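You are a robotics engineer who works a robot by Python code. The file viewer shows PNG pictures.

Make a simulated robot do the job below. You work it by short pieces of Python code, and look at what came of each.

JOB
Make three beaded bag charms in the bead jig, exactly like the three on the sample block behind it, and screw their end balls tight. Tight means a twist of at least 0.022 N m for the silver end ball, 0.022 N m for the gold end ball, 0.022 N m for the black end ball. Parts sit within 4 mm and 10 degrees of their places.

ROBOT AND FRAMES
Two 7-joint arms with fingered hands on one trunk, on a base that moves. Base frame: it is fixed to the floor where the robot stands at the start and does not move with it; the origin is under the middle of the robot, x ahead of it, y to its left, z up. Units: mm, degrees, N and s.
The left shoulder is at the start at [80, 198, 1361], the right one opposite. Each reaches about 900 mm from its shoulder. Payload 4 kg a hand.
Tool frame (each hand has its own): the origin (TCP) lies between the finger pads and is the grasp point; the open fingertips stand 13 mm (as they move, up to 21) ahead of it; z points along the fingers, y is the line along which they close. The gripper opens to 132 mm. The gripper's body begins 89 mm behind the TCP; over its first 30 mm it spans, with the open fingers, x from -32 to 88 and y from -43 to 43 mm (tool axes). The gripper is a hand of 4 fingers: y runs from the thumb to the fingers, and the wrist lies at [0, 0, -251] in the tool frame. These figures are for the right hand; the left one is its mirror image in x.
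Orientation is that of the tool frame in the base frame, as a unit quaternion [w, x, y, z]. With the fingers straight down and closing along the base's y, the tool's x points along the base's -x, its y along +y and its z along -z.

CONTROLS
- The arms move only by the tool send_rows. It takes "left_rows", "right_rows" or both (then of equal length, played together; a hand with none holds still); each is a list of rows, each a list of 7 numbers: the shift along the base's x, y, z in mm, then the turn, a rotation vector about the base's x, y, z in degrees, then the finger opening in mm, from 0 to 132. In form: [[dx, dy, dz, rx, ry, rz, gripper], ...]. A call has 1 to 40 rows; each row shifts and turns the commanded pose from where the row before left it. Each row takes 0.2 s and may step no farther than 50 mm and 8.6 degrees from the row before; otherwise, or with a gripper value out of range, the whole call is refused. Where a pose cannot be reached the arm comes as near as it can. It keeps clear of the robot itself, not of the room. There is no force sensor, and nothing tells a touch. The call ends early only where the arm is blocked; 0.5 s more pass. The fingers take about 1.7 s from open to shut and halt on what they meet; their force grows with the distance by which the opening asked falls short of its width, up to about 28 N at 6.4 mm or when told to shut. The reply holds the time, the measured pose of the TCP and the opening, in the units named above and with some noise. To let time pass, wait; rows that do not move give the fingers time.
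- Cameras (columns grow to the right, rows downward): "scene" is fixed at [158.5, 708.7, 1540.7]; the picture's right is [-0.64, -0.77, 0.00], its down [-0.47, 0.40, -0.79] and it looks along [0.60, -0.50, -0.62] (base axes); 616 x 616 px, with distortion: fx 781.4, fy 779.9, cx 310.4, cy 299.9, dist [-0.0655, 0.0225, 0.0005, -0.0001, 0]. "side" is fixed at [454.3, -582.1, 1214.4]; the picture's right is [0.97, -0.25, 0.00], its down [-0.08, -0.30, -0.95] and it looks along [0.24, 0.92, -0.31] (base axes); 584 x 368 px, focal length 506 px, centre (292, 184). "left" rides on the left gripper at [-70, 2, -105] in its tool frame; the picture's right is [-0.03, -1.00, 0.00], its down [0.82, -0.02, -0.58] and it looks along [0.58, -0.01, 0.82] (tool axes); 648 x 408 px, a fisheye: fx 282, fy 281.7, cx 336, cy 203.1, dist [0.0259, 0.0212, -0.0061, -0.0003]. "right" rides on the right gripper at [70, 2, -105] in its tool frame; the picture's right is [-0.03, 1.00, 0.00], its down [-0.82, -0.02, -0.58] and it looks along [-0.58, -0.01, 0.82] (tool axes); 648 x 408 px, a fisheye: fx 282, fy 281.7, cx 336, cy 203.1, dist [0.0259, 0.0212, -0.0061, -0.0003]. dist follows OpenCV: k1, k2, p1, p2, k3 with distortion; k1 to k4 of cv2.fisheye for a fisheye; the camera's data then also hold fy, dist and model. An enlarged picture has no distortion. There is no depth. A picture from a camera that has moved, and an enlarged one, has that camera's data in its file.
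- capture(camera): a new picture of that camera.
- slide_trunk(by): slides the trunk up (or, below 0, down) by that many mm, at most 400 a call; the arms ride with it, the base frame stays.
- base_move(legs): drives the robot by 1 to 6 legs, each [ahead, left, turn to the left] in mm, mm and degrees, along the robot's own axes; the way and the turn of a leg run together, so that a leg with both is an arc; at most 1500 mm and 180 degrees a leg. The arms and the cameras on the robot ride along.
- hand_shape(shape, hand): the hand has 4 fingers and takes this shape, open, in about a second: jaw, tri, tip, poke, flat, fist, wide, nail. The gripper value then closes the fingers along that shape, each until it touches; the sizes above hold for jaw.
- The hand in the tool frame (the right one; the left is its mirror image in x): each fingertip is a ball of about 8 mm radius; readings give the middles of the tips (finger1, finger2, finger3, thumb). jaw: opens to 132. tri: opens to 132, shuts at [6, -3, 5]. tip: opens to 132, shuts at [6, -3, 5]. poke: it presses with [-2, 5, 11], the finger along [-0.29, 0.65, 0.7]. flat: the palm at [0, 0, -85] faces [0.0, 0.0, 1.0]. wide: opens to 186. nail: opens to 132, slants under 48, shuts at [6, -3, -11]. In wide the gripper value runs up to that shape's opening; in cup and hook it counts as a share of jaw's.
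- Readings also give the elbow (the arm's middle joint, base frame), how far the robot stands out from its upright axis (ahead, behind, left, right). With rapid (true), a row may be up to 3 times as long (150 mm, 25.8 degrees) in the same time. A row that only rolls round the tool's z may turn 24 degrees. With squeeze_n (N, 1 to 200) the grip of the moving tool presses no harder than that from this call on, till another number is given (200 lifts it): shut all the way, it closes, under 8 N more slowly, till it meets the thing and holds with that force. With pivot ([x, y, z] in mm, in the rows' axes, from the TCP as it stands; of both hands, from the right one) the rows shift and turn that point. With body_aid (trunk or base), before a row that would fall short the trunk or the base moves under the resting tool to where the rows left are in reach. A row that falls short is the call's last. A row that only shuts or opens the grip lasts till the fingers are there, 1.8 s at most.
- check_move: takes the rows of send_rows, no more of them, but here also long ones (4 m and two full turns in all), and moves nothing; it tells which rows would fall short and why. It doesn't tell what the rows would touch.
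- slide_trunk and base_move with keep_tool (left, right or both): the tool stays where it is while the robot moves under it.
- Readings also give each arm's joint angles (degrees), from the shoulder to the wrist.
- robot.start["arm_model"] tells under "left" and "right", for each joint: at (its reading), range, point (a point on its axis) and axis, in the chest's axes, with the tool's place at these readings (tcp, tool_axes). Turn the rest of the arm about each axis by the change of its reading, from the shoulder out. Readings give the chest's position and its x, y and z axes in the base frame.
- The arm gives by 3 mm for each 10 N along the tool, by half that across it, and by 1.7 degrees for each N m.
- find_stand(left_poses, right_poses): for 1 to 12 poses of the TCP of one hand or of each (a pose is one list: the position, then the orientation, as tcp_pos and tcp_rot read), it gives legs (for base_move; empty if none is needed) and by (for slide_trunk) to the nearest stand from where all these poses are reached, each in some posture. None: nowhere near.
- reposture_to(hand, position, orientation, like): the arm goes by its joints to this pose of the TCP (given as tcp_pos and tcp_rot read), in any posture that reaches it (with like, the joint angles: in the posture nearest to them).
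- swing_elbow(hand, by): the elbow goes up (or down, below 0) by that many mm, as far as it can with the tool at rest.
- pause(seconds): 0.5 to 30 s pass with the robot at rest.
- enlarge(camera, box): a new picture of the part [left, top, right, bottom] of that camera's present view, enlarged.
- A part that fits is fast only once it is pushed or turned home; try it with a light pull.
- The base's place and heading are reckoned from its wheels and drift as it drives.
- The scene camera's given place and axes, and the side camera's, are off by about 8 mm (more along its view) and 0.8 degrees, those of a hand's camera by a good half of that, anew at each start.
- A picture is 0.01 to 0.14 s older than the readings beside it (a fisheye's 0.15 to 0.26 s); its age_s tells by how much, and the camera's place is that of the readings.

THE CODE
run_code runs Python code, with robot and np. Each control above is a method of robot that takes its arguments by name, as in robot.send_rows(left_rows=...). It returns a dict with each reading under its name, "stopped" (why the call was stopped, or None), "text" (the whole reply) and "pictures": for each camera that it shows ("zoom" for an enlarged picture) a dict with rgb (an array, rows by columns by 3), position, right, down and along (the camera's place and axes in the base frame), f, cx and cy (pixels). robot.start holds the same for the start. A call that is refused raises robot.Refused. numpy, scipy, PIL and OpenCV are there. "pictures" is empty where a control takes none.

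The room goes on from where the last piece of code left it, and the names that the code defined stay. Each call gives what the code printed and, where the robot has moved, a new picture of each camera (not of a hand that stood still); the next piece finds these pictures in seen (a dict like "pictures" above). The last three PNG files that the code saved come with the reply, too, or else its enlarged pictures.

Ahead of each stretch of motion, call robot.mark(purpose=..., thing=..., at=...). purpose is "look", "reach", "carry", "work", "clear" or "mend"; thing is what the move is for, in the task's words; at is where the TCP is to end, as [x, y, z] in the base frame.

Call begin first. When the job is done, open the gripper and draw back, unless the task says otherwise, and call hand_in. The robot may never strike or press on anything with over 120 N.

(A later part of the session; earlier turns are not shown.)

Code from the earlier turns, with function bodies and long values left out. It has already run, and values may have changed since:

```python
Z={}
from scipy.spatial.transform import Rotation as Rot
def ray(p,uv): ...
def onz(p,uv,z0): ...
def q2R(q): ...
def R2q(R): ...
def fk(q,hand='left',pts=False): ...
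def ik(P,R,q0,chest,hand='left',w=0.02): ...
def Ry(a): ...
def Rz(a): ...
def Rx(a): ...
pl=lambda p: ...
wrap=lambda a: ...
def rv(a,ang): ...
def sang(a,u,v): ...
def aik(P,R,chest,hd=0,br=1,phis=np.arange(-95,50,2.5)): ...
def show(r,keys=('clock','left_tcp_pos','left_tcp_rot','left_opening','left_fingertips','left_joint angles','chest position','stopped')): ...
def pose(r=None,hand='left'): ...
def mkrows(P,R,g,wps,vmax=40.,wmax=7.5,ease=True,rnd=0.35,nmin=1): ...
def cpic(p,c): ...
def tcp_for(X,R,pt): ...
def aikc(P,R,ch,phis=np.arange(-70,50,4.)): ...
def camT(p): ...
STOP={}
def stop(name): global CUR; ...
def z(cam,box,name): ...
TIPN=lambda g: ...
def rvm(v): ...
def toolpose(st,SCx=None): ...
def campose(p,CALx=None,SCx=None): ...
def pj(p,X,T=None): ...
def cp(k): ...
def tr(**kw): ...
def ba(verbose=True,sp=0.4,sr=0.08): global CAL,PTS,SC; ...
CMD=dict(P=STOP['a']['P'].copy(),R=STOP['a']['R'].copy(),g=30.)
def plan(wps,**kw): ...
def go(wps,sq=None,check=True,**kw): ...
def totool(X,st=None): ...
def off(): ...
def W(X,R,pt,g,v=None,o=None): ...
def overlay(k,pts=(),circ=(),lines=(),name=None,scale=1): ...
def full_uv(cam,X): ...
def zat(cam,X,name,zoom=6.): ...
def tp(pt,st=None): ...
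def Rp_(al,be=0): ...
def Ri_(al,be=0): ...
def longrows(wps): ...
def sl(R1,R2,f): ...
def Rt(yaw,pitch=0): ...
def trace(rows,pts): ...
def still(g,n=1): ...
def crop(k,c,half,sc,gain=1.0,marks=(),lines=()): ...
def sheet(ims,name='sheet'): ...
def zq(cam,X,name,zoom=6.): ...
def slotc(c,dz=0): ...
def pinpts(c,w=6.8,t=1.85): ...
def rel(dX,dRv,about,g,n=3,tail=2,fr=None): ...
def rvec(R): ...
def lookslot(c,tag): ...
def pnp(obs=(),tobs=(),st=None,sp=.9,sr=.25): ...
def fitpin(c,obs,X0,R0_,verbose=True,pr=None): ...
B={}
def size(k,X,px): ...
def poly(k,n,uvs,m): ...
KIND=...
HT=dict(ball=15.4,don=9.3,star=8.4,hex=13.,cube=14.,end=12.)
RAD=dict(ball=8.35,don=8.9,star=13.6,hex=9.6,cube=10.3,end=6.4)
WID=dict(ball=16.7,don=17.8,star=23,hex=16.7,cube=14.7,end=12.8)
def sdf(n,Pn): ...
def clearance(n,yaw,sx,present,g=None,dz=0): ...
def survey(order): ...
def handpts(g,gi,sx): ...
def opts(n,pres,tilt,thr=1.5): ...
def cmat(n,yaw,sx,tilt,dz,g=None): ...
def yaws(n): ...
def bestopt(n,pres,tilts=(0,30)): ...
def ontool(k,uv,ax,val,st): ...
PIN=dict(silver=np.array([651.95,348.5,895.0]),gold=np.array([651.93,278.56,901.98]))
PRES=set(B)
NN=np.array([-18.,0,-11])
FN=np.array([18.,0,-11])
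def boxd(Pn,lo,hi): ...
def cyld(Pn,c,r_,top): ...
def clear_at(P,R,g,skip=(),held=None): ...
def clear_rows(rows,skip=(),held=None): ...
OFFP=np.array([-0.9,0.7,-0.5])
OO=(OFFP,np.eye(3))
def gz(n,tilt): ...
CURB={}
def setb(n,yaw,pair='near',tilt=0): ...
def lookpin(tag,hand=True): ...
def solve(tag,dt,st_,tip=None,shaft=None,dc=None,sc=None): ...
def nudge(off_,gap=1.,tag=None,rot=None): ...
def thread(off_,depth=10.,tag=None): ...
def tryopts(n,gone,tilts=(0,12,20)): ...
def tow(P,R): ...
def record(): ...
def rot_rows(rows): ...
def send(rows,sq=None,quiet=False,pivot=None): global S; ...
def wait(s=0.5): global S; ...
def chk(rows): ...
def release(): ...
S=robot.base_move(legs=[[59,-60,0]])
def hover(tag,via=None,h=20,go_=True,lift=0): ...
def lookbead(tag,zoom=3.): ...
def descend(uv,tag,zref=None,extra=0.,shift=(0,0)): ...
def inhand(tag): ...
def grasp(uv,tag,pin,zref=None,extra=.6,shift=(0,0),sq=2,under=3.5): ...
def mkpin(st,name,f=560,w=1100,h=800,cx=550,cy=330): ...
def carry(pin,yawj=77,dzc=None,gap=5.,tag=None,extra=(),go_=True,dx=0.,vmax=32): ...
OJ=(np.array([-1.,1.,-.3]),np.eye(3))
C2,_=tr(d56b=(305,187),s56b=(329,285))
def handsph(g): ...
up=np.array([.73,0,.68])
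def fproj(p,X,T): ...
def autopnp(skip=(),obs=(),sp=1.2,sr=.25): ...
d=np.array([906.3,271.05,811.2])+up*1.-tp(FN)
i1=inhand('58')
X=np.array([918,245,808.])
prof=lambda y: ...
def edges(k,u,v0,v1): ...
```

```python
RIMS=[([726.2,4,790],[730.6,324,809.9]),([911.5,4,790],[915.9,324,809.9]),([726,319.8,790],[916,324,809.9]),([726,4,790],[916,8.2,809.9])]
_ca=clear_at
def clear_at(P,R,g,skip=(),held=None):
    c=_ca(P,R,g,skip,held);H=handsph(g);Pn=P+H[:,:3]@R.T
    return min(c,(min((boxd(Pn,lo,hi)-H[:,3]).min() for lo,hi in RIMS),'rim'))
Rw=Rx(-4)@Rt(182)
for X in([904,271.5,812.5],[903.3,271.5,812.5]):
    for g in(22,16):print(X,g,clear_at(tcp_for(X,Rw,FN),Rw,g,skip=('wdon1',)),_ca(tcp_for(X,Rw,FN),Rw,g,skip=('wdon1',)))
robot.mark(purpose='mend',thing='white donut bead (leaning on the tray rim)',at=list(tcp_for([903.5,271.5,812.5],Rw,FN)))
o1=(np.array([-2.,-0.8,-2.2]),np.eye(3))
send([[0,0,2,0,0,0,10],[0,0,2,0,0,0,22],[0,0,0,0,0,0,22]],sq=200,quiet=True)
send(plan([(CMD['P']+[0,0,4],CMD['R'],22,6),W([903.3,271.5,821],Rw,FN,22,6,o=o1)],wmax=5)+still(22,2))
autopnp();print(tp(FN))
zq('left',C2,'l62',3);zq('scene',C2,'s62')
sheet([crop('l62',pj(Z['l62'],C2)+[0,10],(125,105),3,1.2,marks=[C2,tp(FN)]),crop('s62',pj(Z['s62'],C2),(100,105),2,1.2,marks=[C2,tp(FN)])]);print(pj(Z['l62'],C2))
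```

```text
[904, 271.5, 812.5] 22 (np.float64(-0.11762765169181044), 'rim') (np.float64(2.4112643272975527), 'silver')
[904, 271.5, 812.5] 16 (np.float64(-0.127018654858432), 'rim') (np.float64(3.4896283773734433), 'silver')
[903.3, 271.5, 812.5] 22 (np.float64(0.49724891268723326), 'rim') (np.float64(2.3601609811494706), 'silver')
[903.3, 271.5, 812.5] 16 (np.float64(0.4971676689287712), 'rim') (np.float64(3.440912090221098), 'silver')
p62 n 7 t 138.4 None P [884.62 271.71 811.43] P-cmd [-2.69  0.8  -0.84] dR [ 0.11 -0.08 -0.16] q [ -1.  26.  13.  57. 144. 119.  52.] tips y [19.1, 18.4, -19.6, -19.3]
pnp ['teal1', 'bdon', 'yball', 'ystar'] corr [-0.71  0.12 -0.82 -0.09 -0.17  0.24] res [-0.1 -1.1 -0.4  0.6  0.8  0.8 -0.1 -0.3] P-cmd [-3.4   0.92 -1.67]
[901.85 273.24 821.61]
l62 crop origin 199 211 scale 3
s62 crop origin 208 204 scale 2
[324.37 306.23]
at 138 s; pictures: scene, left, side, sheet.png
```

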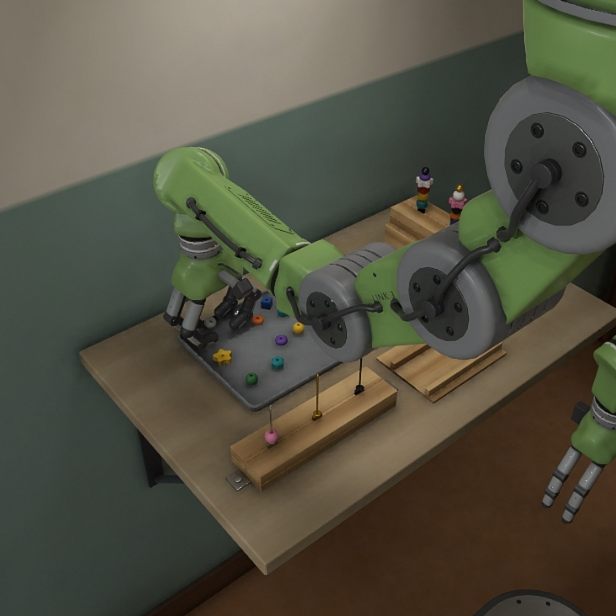

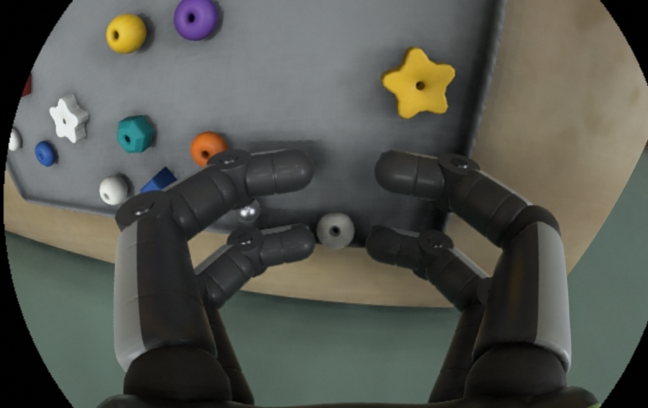

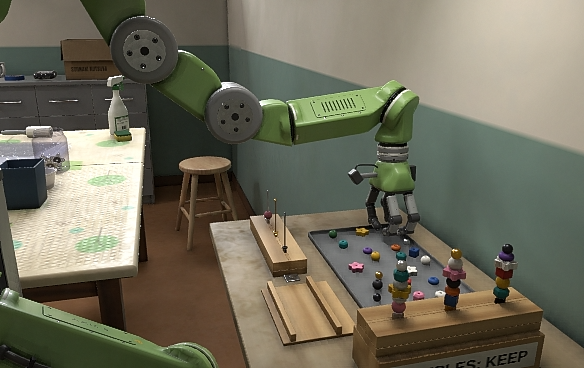

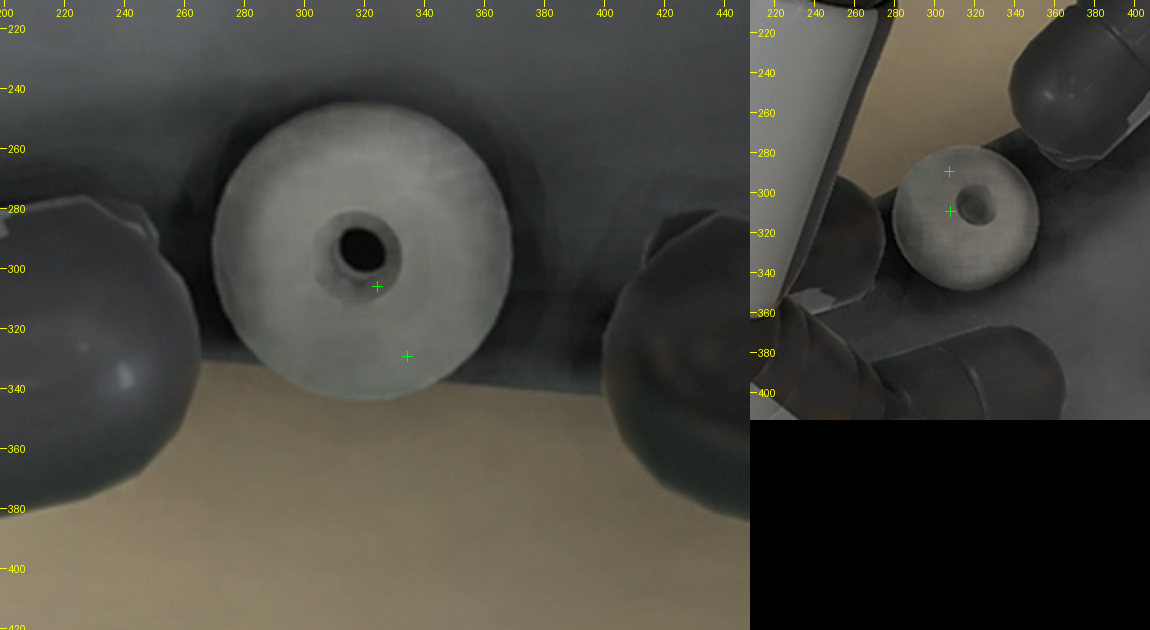

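```python
zq('side',C2,'d62')
C3,e=tr(l62=(319.5,294),s62=(316,313));T3,e2=tr(l62=(318,296.5),s62=(321,306));ax=(T3-C3)/np.linalg.norm(T3-C3);print(C3,e,T3,e2,ax,np.linalg.norm(T3-C3))
for zz in(810,810.5,811):print(onz(cp('l62'),(319.5,294),zz),onz(cp('s62'),(316,313),zz))
```

```text
[904.21 270.1  810.71] [0.2, 0.2] [901.6  269.99 814.51] [0.2, 0.2] [-0.57 -0.02  0.82] 4.6147343897493505
[904.61 270.05 810.  ] [905.18 269.65 810.  ]
[904.17 270.06 810.5 ] [904.66 269.95 810.5 ]
[903.74 270.08 811.  ] [904.15 270.25 811.  ]
at 138 s; pictures: 394_zoom.png
```

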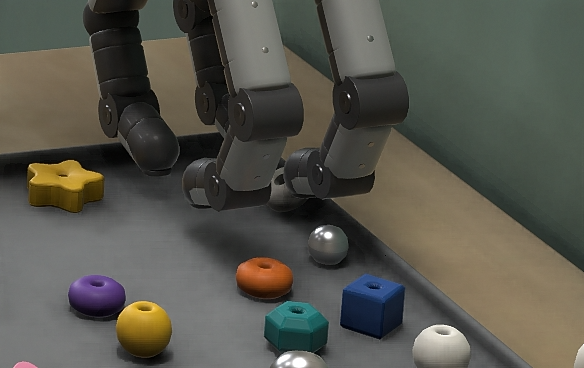

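```python
C3=np.array([904.3,270.1,810.5]);B['wdon1']=C3.copy()
d=np.array([903.5,270.3,812.3])-tp(FN);print(d,clear_at(tcp_for([903.5,270.3,812.3],Rw,FN),Rw,22,skip=('wdon1',)))
send([list(np.r_[d[:2]*fx,d[2]*fz])+[0,0,0,22] for fx,fz in((.8,.1),(.2,.45),(0,.45))]+still(22,2))
autopnp();print(tp(FN));i1=inhand('63');sheet([i1])
```

```text
[ 1.65 -2.94 -9.31] (np.float64(0.22808812360917585), 'rim')
p63 n 5 t 139.5 None P [886.27 268.76 803.08] P-cmd [-2.69  0.8   0.12] dR [ 0.13 -0.09 -0.1 ] q [ -1.  28.  12.  56. 145. 116.  54.] tips y [19.1, 18.4, -19.6, -19.3]
pnp ['teal1', 'bdon', 'yball', 'ystar'] corr [-0.14 -0.1  -1.16 -0.08 -0.21  0.24] res [-0.2 -1.2 -0.4  0.5  0.8  1.2 -0.  -0.3] P-cmd [-2.83  0.7  -1.04]
[904.06 270.09 812.94]
l63 crop origin 211 204 scale 2
at 140 s; pictures: scene, left, side, sheet.png
```

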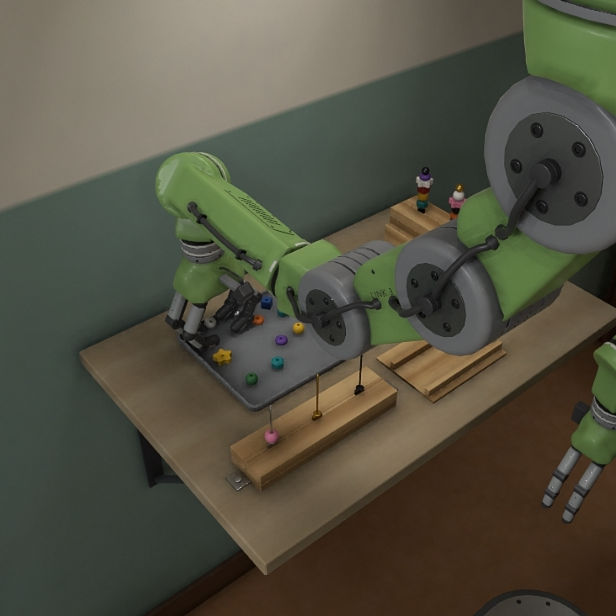

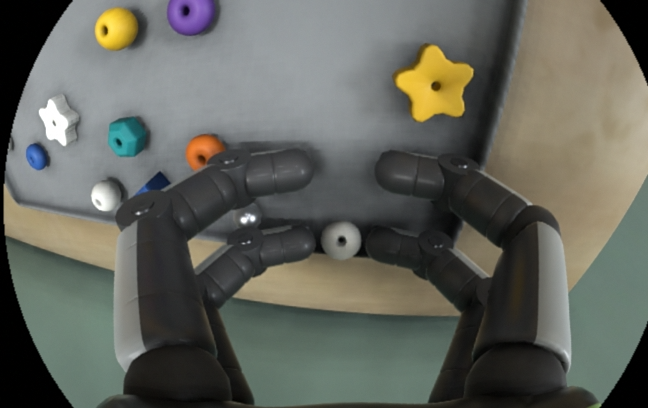

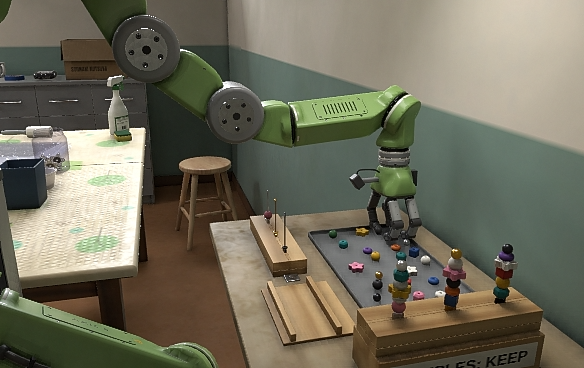

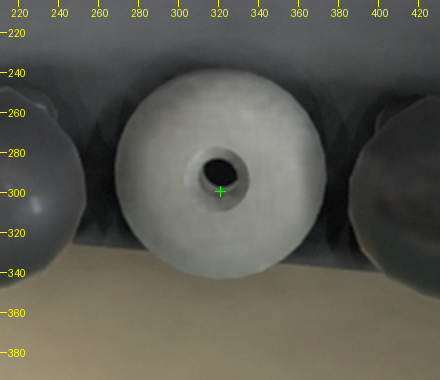

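```python
import inspect
X=tp(FN)
zq('left',X,'lq1',3);zq('scene',X,'sq1',6);zq('side',X,'dq1',6)
sheet([crop('lq1',pj(Z['lq1'],X),(110,95),2,1.3,marks=[X,C3]),crop('sq1',pj(Z['sq1'],X),(100,95),2,1.3,marks=[X,C3])])
print(X,C3,ax)
```

```text
lq1 crop origin 211 204 scale 2
sq1 crop origin 207 212 scale 2
[904.06 270.09 812.94] [904.3 270.1 810.5] [-0.57 -0.02  0.82]
at 140 s; pictures: sheet.png
```

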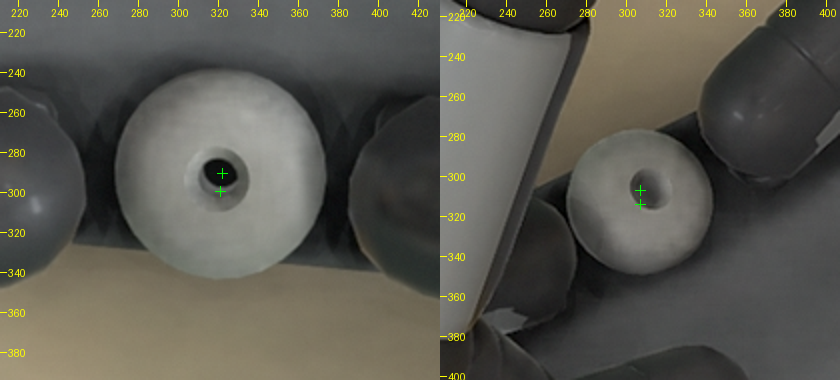

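```python
robot.mark(purpose='mend',thing='white donut bead',at=list(CMD['P']))
send([[-0.4,0,-0.6,0,0,0,22]]+still(0,1),sq=5)
i1=inhand('w1a')
sheet([i1])
print(S['left_fingertips'], S.get('left_opening'), [k for k in S.keys()])
```

```text
p64 n 2 t 140.8 None P [885.71 268.63 802.22] P-cmd [-2.86  0.67 -0.14] dR [ 0.06 -0.23 -0.05] q [ -1.  28.  12.  56. 145. 116.  54.] tips y [9.2, 15.9, -15.4, -10.7]
lw1a crop origin 211 204 scale 2
[[-17.4, 9.2, -11.0], [18.0, 15.9, -10.1], [17.7, -15.4, -10.3], [-18.4, -10.7, -11.0]] 9.7 ['stopped', 'text', 'clock', 'left_tcp_pos', 'left_tcp_rot', 'left_opening', 'left_shape', 'left_fingertips', 'left_joint angles', 'left_elbow', 'right_tcp_pos', 'right_tcp_rot', 'right_opening', 'right_shape', 'right_fingertips', 'right_joint angles', 'right_elbow', "left joints allow a turn about the tool's z of", 'trunk travel left (down, up)', 'robot x, y, heading', 'stands out', 'chest position', 'chest axes', 'pictures']
at 141 s; pictures: scene, left, side, sheet.png
```

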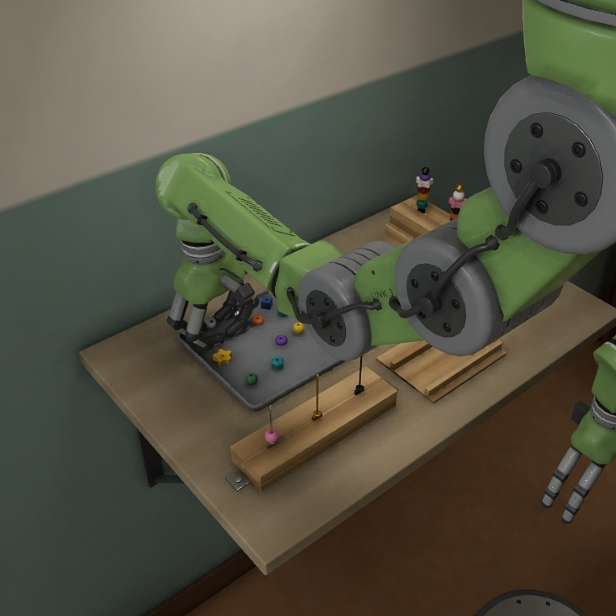

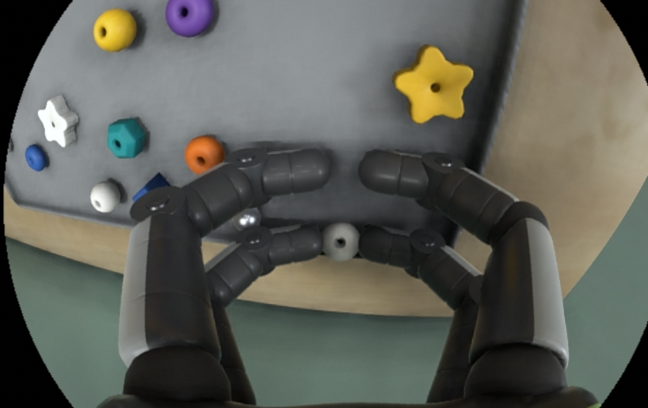

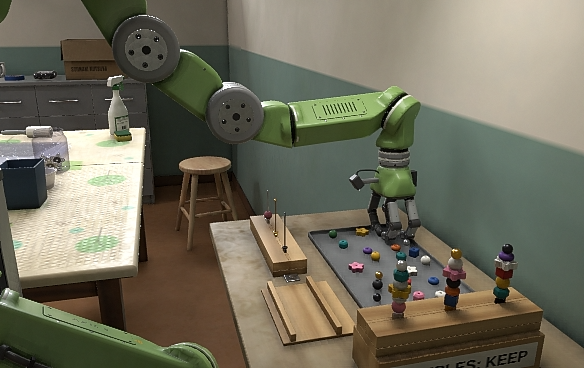

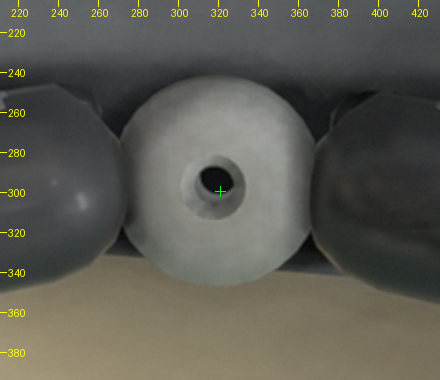

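```python
robot.mark(purpose='carry',thing='white donut bead',at=list(PIN['silver']+[0,0,-8]))
send([[-dx_,0,d,0,0,0,0] for dx_,d in((.5,3),(1,5),(1,5),(0,0),(0,0))])
i2=inhand('w1b');X=tp(FN)
zq('scene',X,'sw1b',6);zq('side',X,'dw1b',6)
sheet([i2,crop('sw1b',pj(Z['sw1b'],X),(100,95),2,1.3,marks=[X]),crop('dw1b',pj(Z['dw1b'],X),(60,60),3,1.3,marks=[X])])
print(S['left_fingertips'])
```

```text
p65 n 5 t 141.9 None P [883.83 269.43 815.63] P-cmd [-2.23  1.46  0.27] dR [ 0.11 -0.09 -0.05] q [ -1.  26.  14.  57. 143. 120.  52.] tips y [4.5, 14.4, -15.0, -6.5]
lw1b crop origin 211 204 scale 2
sw1b crop origin 209 213 scale 2
dw1b crop origin 233 125 scale 3
[[-18.6, 4.5, -10.5], [17.6, 14.4, -11.5], [18.0, -15.0, -11.1], [-17.6, -6.5, -11.8]]
at 142 s; pictures: scene, left, side, sheet.png
```

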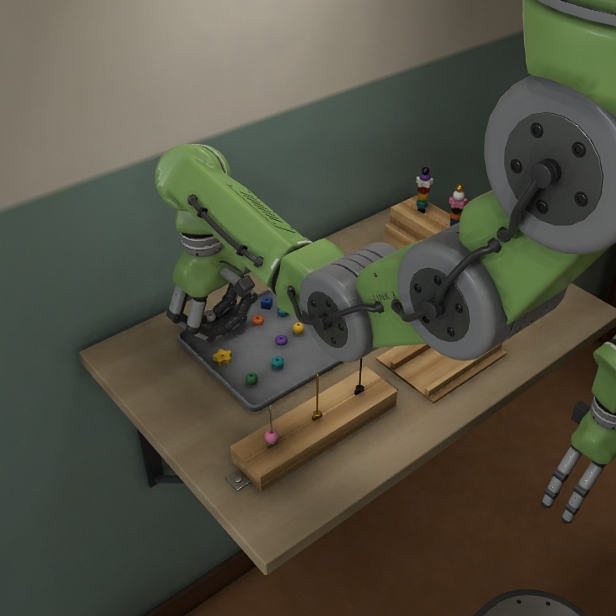

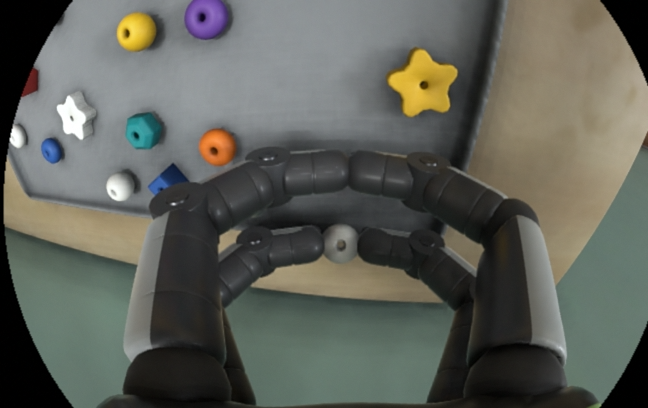

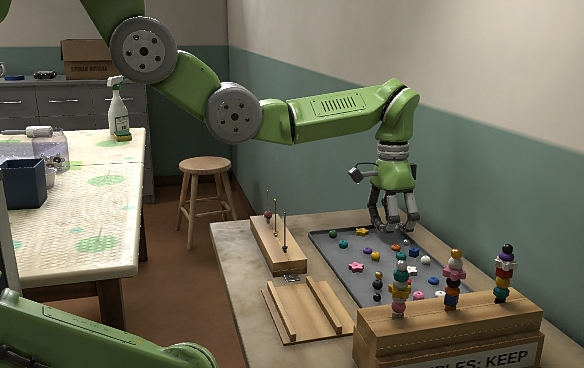

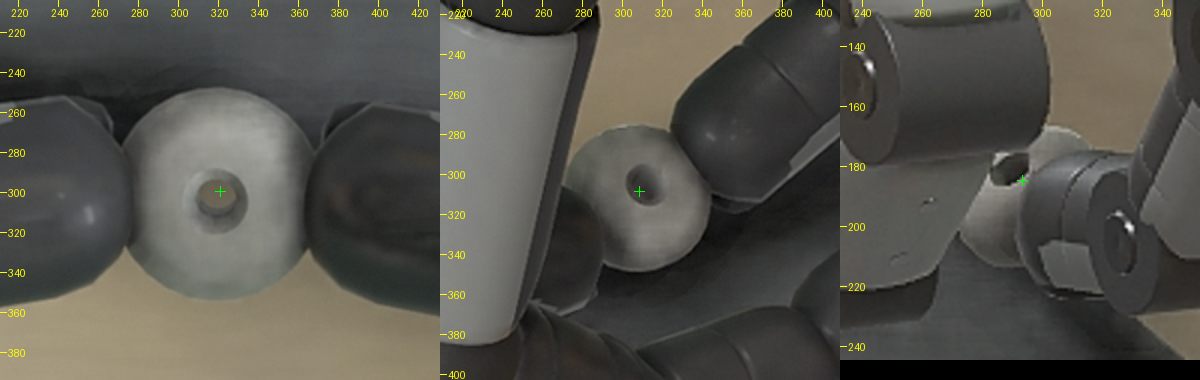

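```python
PRES.discard('wdon1')
autopnp()
sheet([crop('lw1b',(320,300),(60,60),5,1.3),crop('sw1b',(309,310),(45,45),6,1.3)])
```

```text
pnp ['teal1', 'orange', 'bdon', 'yball', 'ystar'] corr [-0.1   0.13 -0.67 -0.02 -0.3   0.22] res [ 0.1 -1.8 -0.3  1.5 -0.4  0.3  1.2  0.5 -0.1 -0.7] P-cmd [-2.33  1.59 -0.39]
lw1b crop origin 260 240 scale 5
sw1b crop origin 264 265 scale 6
at 142 s; pictures: sheet.png
```

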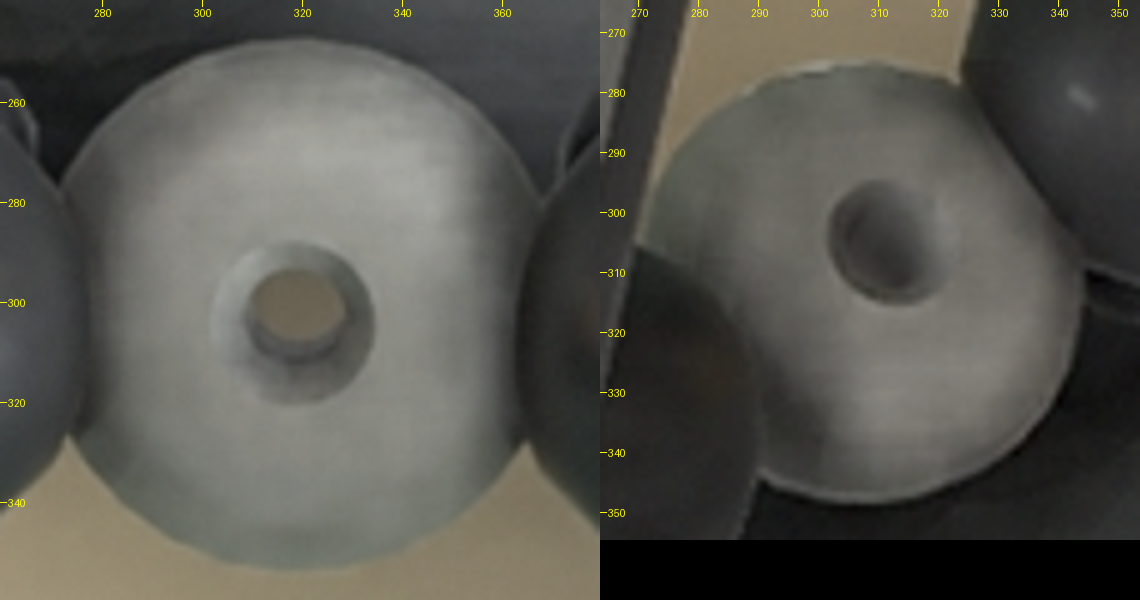

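```python
Cc,e1=tr(lw1b=(320,300.3),sw1b=(307.7,312));Tt,e2=tr(lw1b=(318.2,304),sw1b=(312,305))
print(Cc,e1,Tt,e2,Tt-Cc,np.linalg.norm(Tt-Cc))
P,R=toolpose(CUR)
print('tool c',totool(Cc),'axis tool',R.T@(Tt-Cc)/np.linalg.norm(Tt-Cc))
# axis from the hand camera alone with known half height
def axis_from(k,cuv,tuv,Cc,hh):
    o,d=ray(cp(k),cuv);D=(Cc-o)@d;C=o+d*D;o,d2=ray(cp(k),tuv);t=(C-o)@d2;perp=np.linalg.norm(o+d2*t-C)
    X=o+d2*(t-np.sqrt(max(hh*hh-perp*perp,0)));return C,(X-C)/np.linalg.norm(X-C)
for hh in(4.2,4.65):
    C_,a_=axis_from('lw1b',(320,300.3),(318.2,304),Cc,hh);print(totool(C_),R.T@a_,np.degrees(np.arctan2((R.T@a_)[0],-(R.T@a_)[2])))
    C_,a_=axis_from('sw1b',(307.7,312),(312,305),Cc,hh);print('  scene',totool(C_),R.T@a_)
o,d=ray(cp('lw1b'),(320,300.3));print('view dir tool',R.T@d, 'dist',(Cc-o)@d, 'dia',106.3/Z['lw1b']['f']*((Cc-o)@d))
```

```text
[902.47 270.83 825.2 ] [0.1, 0.1] [900.43 270.58 828.41] [0.0, 0.0] [-2.04 -0.24  3.22] 3.81410266638715
tool c [ 18.82   0.14 -10.16] axis tool [-0.53  0.1  -0.84]
[ 18.91   0.13 -10.24] [-0.57  0.1  -0.81] -35.2608206392983
  scene [ 18.73   0.14 -10.07] [-0.52  0.05 -0.85]
[ 18.91   0.13 -10.24] [-0.59  0.09 -0.8 ] -36.09630822207074
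  scene [ 18.73   0.14 -10.07] [-0.54  0.01 -0.84]
view dir tool [ 0.69 -0.03  0.73] dist 124.92919918937689 dia 18.045894651217235
at 142 s; pictures: none, as the robot has not moved
```

```python
def rmin(a,b):
    a=a/np.linalg.norm(a);b=b/np.linalg.norm(b);v=np.cross(a,b);s=np.linalg.norm(v)
    return np.eye(3) if s<1e-9 else Rot.from_rotvec(v/s*np.arctan2(s,a@b)).as_matrix()
def Rfor(a,yaw):
    t=np.degrees(np.arctan2(-a[0],-a[2]));R0=Rt(yaw,t);return rmin(R0@a,np.array([0,0,1.]))@R0
def yawtilt(R):
    y0=np.degrees(np.arctan2(-R[1,0],-R[0,0]));return y0+360*(y0<-70),np.degrees(np.arcsin(-R[2,0]))
def carry2(pin,yawj=77,gap=5.,tag=None,extra=(),go_=True,vmax=32,oj=None,up=32):
    b=CURB;k=KIND[b['n']];h=HT[k];g=CMD['g'];b['pin']=pin;PRES.discard(b['n']);oj=oj or OJ
    Rj=Rfor(b['a'],yawj);b['Rj']=Rj;tgt=PIN[pin]+[0,0,h/2+gap];X0=CMD['P']+OFFP+CMD['R']@b['c'];y0,t0=yawtilt(CMD['R']);y1,t1=yawtilt(Rj)
    E0=Rt(y0,t0).T@CMD['R'];E1=Rt(y1,t1).T@Rj
    Ry_=lambda f:Rt(y0+(y1-y0)*f,t0+(t1-t0)*f)@rvm(rvec(E0)*(1-f)+rvec(E1)*f)
    mid=X0*.45+tgt*.55;mid[0]=max(mid[0],722);mid[2]=max(tgt[2]+14,915)
    wps=[W(X0+[0,0,up],Ry_(0.03),b['c'],g,o=OO)]+list(extra)+[W(mid,Ry_(.68),b['c'],g,o=OO),W(tgt+[6,0,18],Ry_(.98),b['c'],g,o=oj),W(tgt,Rj,b['c'],g,14,o=oj)]
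    rows=plan(wps,vmax=vmax,wmax=7.8)+still(g,2);c=clear_rows(rows,held=np.r_[b['c'],RAD[k] if k in('ball','end') else h/2+1.5],skip=(pin+'pin',));print('rows',len(rows),'clear',c)
    if not go_: return rows
    assert chk(rows) and (c[0]>3 or c[2]<2)
    send(rows);lookpin(tag,hand=True)
CURB.update(c=np.array([18.85,.14,-10.2]),a=np.array([-.55,.07,-.83])/np.linalg.norm([-.55,.07,-.83]))
rows=carry2('silver',go_=False);print(chk(rows))
```

```text
rows 20 clear (14.0, 'rim', 0)
True
at 142 s; pictures: scene, side
```

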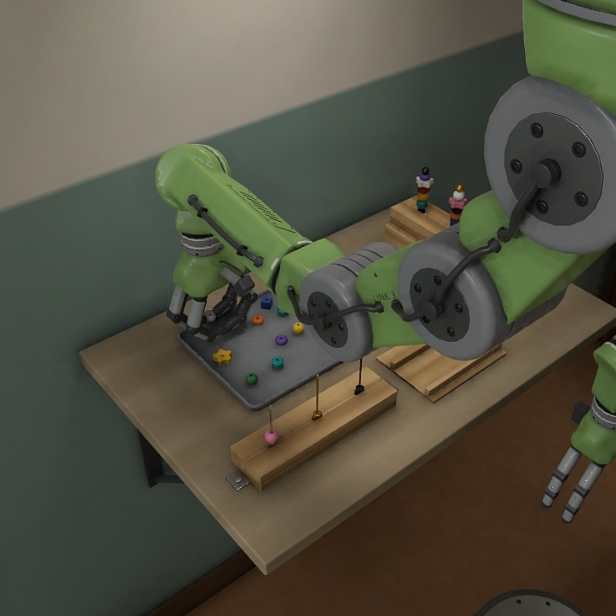

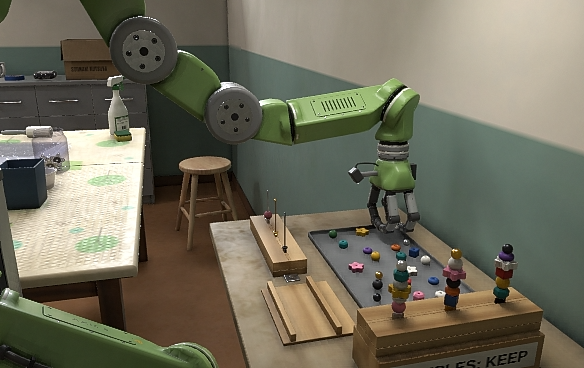

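```python
CAMP={c:cp(k)['position'] for c,k in(('scene','sw1b'),('side','dw1b'))}
def vis(P,R,g,X,cam,gidle=None,pair='far'):
    H=handsph(g)
    if gidle is not None:
        H2=handsph(gidle);m=(H[:,0]<0) if pair=='far' else (H[:,0]>0);H[m]=H2[m]
    Hw=P+H[:,:3]@R.T;d=CAMP[cam]-X;d/=np.linalg.norm(d);t=np.maximum((Hw-X)@d,0)
    return (np.linalg.norm(Hw-X-t[:,None]*d,axis=1)-H[:,3]).min()
ch=np.array(S['chest position'])
for yj in range(40,200,15):
    Rj=Rfor(CURB['a'],yj);C=PIN['silver']+[0,0,9.6];P=C-Rj@CURB['c']
    print(yj,[[round(vis(P,Rj,15,X,c,-4),1) for X in(C+[0,0,4.6],PIN['silver'])] for c in('scene','side')],clear_at(P-[0,0,15],Rj,25,skip=('silverpin',)))
```

```text
40 [[np.float64(4.7), np.float64(-3.3)], [np.float64(6.3), np.float64(5.8)]] (np.float64(16.900995343599625), 'goldpin')
55 [[np.float64(0.4), np.float64(-5.3)], [np.float64(7.2), np.float64(8.1)]] (np.float64(29.552452846856866), 'goldpin')
70 [[np.float64(-10.5), np.float64(-3.6)], [np.float64(7.2), np.float64(9.6)]] (np.float64(41.42739180487336), 'goldpin')
85 [[np.float64(-4.9), np.float64(-2.2)], [np.float64(7.2), np.float64(10.2)]] (np.float64(49.61155368929323), 'goldpin')
100 [[np.float64(-1.7), np.float64(-5.1)], [np.float64(6.6), np.float64(9.0)]] (np.float64(49.74253381195689), 'goldpin')
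115 [[np.float64(-0.7), np.float64(-5.3)], [np.float64(5.2), np.float64(6.8)]] (np.float64(39.94928624936492), 'goldpin')
130 [[np.float64(0.5), np.float64(-6.2)], [np.float64(3.2), np.float64(4.1)]] (np.float64(28.997601222326665), 'goldpin')
145 [[np.float64(2.9), np.float64(-3.6)], [np.float64(-1.7), np.float64(1.2)]] (np.float64(17.363921304041604), 'goldpin')
160 [[np.float64(3.0), np.float64(-6.1)], [np.float64(-5.6), np.float64(-1.1)]] (np.float64(11.56551675074616), 'goldpin')
175 [[np.float64(2.2), np.float64(-6.6)], [np.float64(-1.1), np.float64(-1.4)]] (np.float64(14.851916556834052), 'goldpin')
190 [[np.float64(2.8), np.float64(-5.4)], [np.float64(0.5), np.float64(0.6)]] (np.float64(22.355839714921647), 'goldpin')
at 142 s; pictures: none, as the robot has not moved
```

```python
carry2('silver',yawj=108,tag='w1c',oj=(np.array([-1.7,1.2,-.3]),np.eye(3)))
```

```text
rows 17 clear (13.8, 'rim', 0)
p66 n 17 t 145.4 None P [642.92 368.95 906.13] P-cmd [-4.33  0.95 -0.79] dR [-0.01  0.37  0.16] q [ -9. -42.  88.  54.  83. 154. -50.] tips y [4.5, 14.4, -13.6, -6.5]
dw1c crop origin 249 138 scale 5
sw1c crop origin 250 234 scale 3
lw1c crop origin 245 166 scale 2
pred top: side [284.58 166.32] scene [317.5  293.55]  tip: side [292.62 205.47] scene [310.22 337.11]
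at 145 s; pictures: scene, left, side, sheet.png
```

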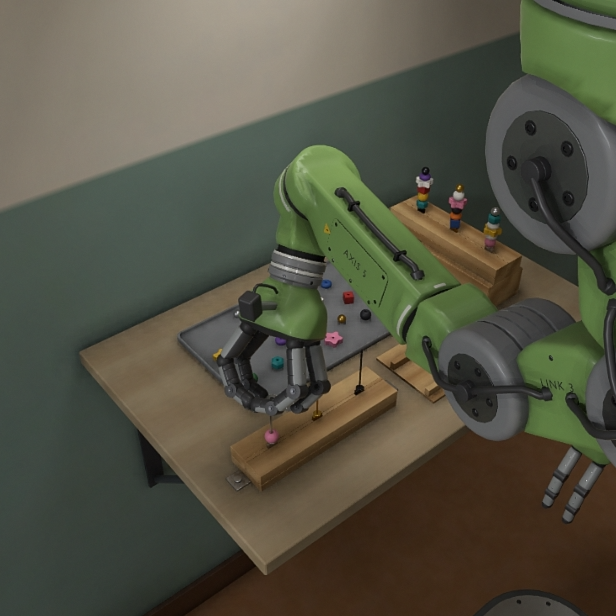

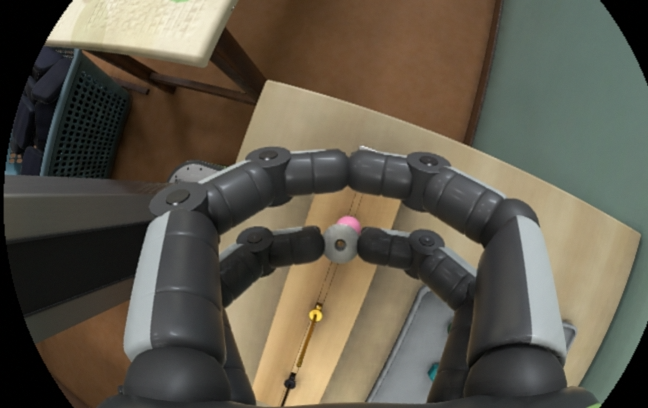

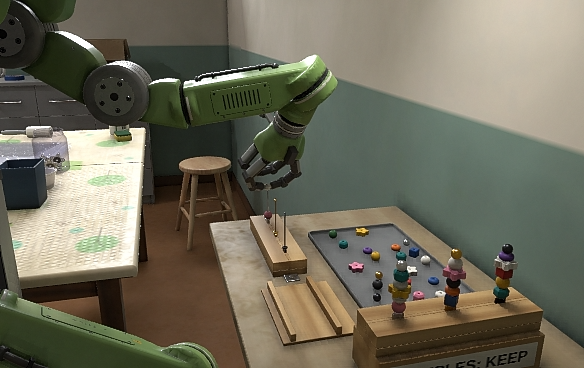

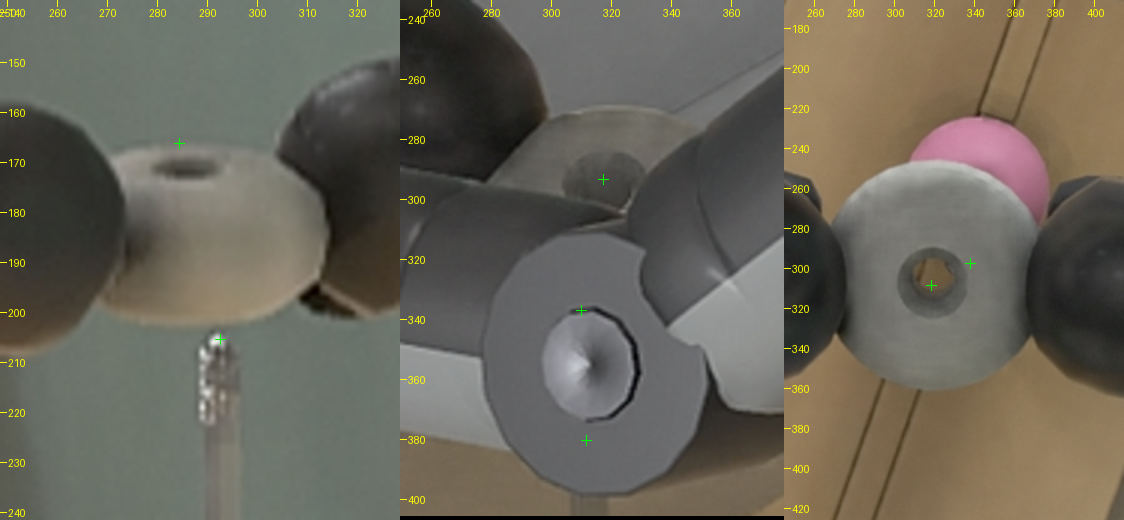

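```python
o=solve('w1c',(286,171),(317.7,295),(292.2,205.3),(312.3,402))
print('kin centre',tp(CURB['c']),'kin bottom-tip',tp(CURB['c'])-[0,0,4.65]-PIN['silver'])
print('pink pred',pj(Z['lw1c'],np.array([651.9,348.8,843.7])))
sheet([crop('lw1c',(330,290),(60,80),4,1.3,marks=[PIN['silver'],np.array([651.9,348.8,843.7]),tp(CURB['c'])])])
```

```text
tip [651.8  349.01 895.08] bottom-tip [-1.99 -0.94  3.11] tilt deg [0. 0.] err [0.2, 0.2]
kin centre [649.31 348.58 904.2 ] kin bottom-tip [-2.5  -0.43  4.47]
pink pred [344.59 260.92]
lw1c crop origin 270 210 scale 4
at 145 s; pictures: sheet.png
```

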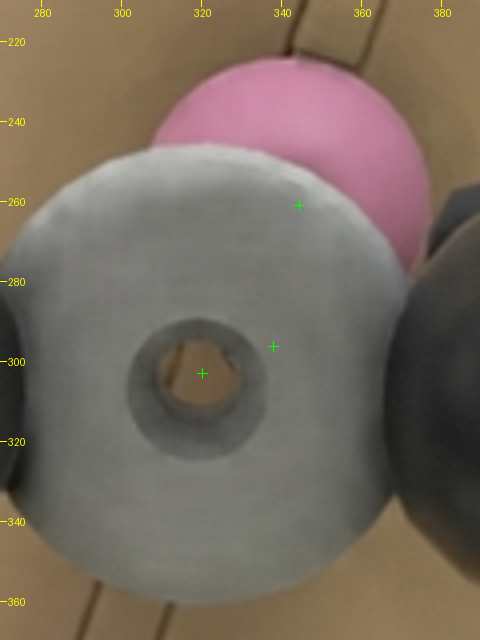

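```python
robot.mark(purpose='carry',thing='white donut bead',at=list(CMD['P']+[2,.7,-13]))
send([[2.0,.7,-1.3,0,0,0,0],[0,0,-1.,0,0,0,0]]+still(0,2))
lookpin('w1d')
```

```text
p67 n 4 t 146.3 None P [646.05 370.25 904.38] P-cmd [-3.2   1.55 -0.25] dR [-0.1   0.26  0.14] q [ -9. -42.  87.  53.  83. 154. -50.] tips y [4.5, 14.4, -13.6, -6.5]
dw1d crop origin 253 139 scale 5
sw1d crop origin 242 235 scale 3
lw1d crop origin 235 167 scale 2
pred top: side [293.17 169.43] scene [302.32 293.75]  tip: side [292.23 205.3 ] scene [309.69 337.83]
at 146 s; pictures: scene, side, sheet.png
```

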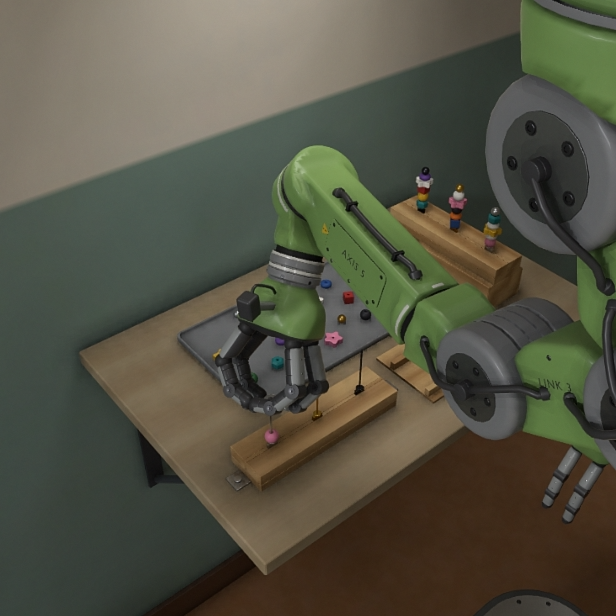

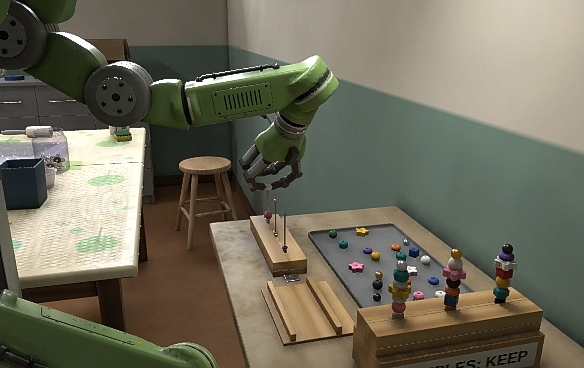

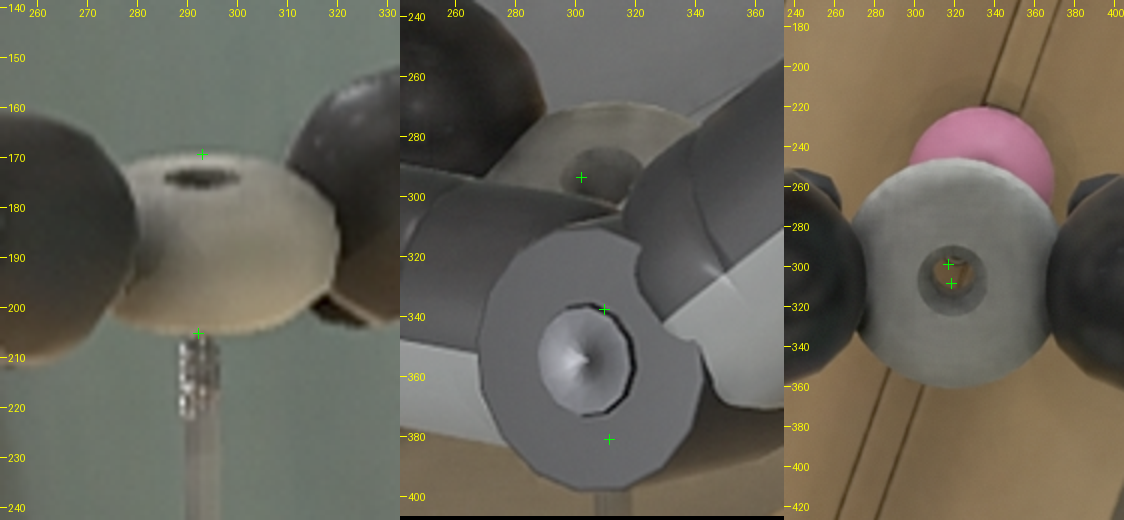

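```python
o=solve('w1d',(293,174),(309,293.3))
sheet([crop('lw1d',(319,303),(25,25),12,1.6,marks=[]),crop('lw1c',(319,303),(25,25),12,1.6,marks=[])])
```

```text
tip [651.8  349.01 895.08] bottom-tip [ 0.4  -0.65  1.82] tilt deg [0. 0.] err [0.2, 0.2]
lw1d crop origin 294 278 scale 12
lw1c crop origin 294 278 scale 12
at 146 s; pictures: sheet.png
```

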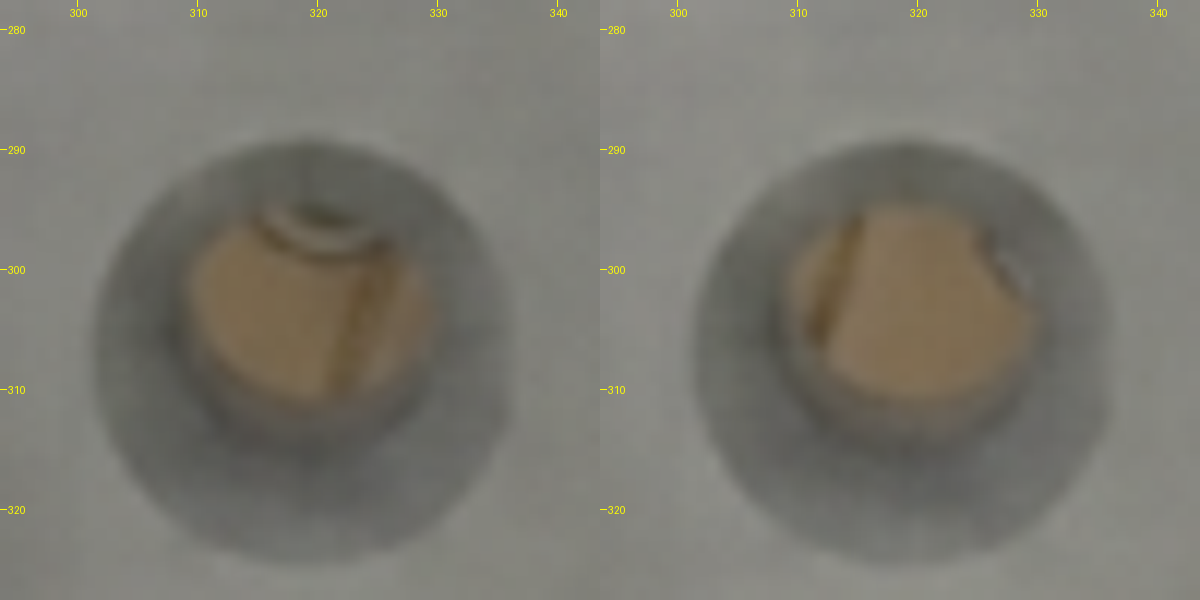

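```python
thread(np.array([.25,-.9,2.3]),depth=14,tag='w1e')
```

```text
p68 n 7 t 147.8 None P [646.25 370.36 888.13] P-cmd [-2.75  0.76 -0.19] dR [-0.05  0.35  0.16] q [ -8. -39.  82.  55.  86. 152. -47.] tips y [4.5, 14.4, -13.6, -6.5]
dw1e crop origin 253 163 scale 5
sw1e crop origin 243 264 scale 3
lw1e crop origin 232 176 scale 2
pred top: side [294.22 216.35] scene [303.59 353.03]  tip: side [292.23 205.3 ] scene [309.69 337.83]
at 148 s; pictures: scene, left, side, sheet.png
```

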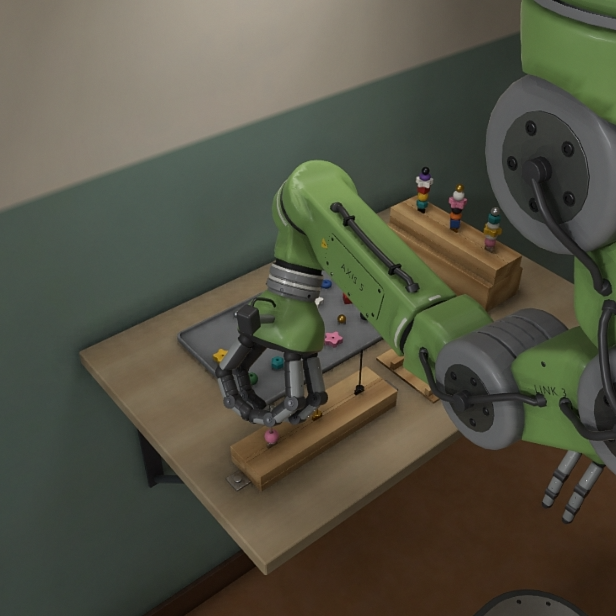

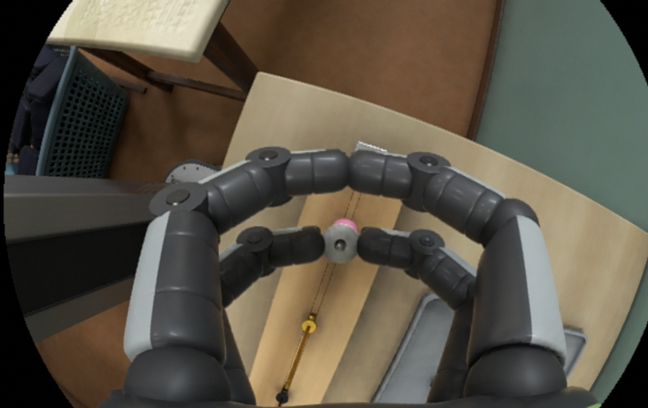

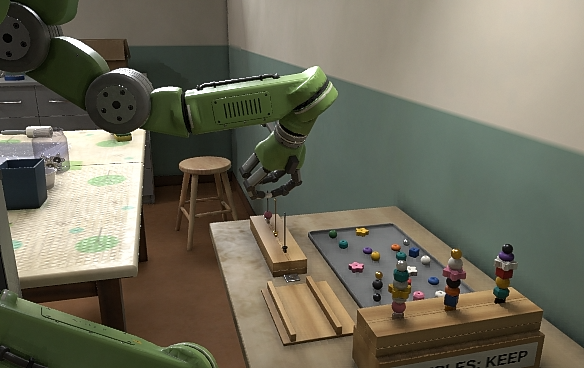

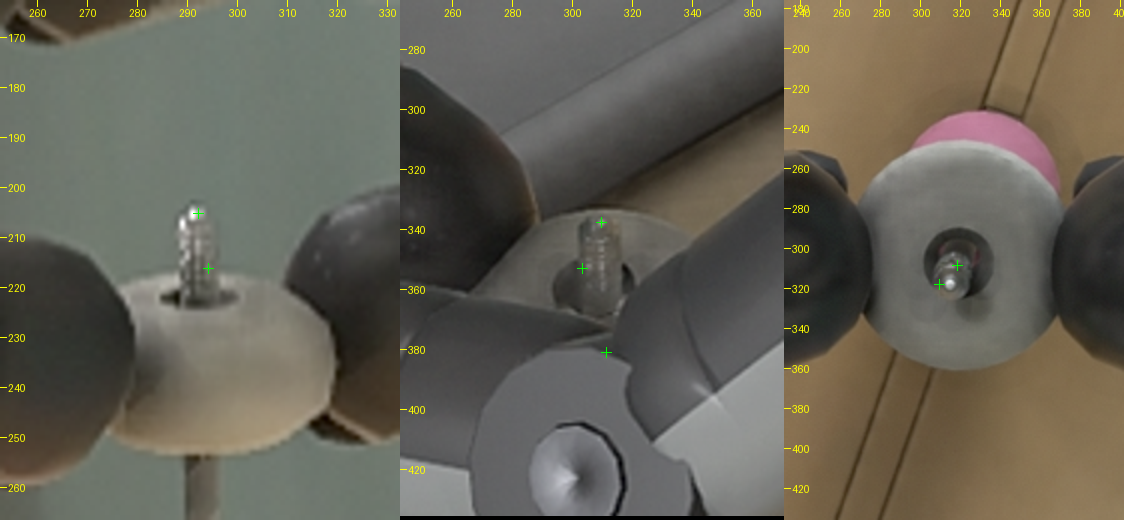

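```python
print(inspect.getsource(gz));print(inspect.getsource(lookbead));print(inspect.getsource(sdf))
ORDER=['ystar','wdon2','teal1','bcube','orange','kball','pstar','wball','teal2','yball','red','wstar','purple']
def opts(n,pres,tilts=(0,20,33),ys=None,show=8):
    global PRES
    keep=PRES;PRES=set(pres);out=[];k=KIND[n];g=WID[k]+7
    ys=ys or (yaws(n) if k in('cube','hex','star') else range(0,360,15))
    for y in ys:
        y=y%360;y=y-360 if y>300 else y
        for t in tilts:
            for pair in(('near','far') if t==0 else ('far',)):
                pt=NN if pair=='near' else FN;R=Rt(y,t);P=np.r_[B[n][:2],gz(n,t)]-R@pt
                c=min(clear_at(P,R,gg,skip=(n,)) for gg in(g,WID[k]-3,-4))
                c2=min(clear_at(P+[0,0,dz],R,g,skip=(n,)) for dz in(20,50))
                c=min(c,c2)
                if c[0]<1:continue
                m=aikc(P,R,ch)[0]
                if m>0:out.append((round(y),t,pair,round(float(c[0]),1),c[1],round(float(m))))
    PRES=keep;return out
pres=set(PRES)
import time;t0=time.time()
for n in ORDER[:3]:
    print(n,opts(n,pres));pres.discard(n)
print(time.time()-t0)
```

```text
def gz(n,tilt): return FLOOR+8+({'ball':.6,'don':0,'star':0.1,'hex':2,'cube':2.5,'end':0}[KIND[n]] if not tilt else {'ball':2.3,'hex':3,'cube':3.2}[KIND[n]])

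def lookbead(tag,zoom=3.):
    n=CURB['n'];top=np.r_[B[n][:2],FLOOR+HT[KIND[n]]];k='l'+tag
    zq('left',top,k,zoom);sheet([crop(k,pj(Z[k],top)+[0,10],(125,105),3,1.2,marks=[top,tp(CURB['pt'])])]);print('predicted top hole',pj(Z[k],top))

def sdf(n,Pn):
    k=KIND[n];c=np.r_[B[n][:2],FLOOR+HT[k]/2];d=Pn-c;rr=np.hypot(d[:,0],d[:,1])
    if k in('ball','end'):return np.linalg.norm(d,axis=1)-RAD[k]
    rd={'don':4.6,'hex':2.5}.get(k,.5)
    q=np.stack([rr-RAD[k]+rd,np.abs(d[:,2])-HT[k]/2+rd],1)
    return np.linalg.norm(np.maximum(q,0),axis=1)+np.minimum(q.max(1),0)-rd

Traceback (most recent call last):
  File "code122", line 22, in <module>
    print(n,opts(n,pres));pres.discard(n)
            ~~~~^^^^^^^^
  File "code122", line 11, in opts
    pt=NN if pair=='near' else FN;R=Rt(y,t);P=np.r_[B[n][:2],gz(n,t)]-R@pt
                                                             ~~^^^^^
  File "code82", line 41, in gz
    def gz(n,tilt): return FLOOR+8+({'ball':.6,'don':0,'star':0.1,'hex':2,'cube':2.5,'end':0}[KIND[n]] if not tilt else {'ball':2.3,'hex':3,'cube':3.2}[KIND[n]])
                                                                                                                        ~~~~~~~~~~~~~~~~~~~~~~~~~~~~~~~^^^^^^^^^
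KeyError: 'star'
at 148 s; pictures: none, as the robot has not moved
```

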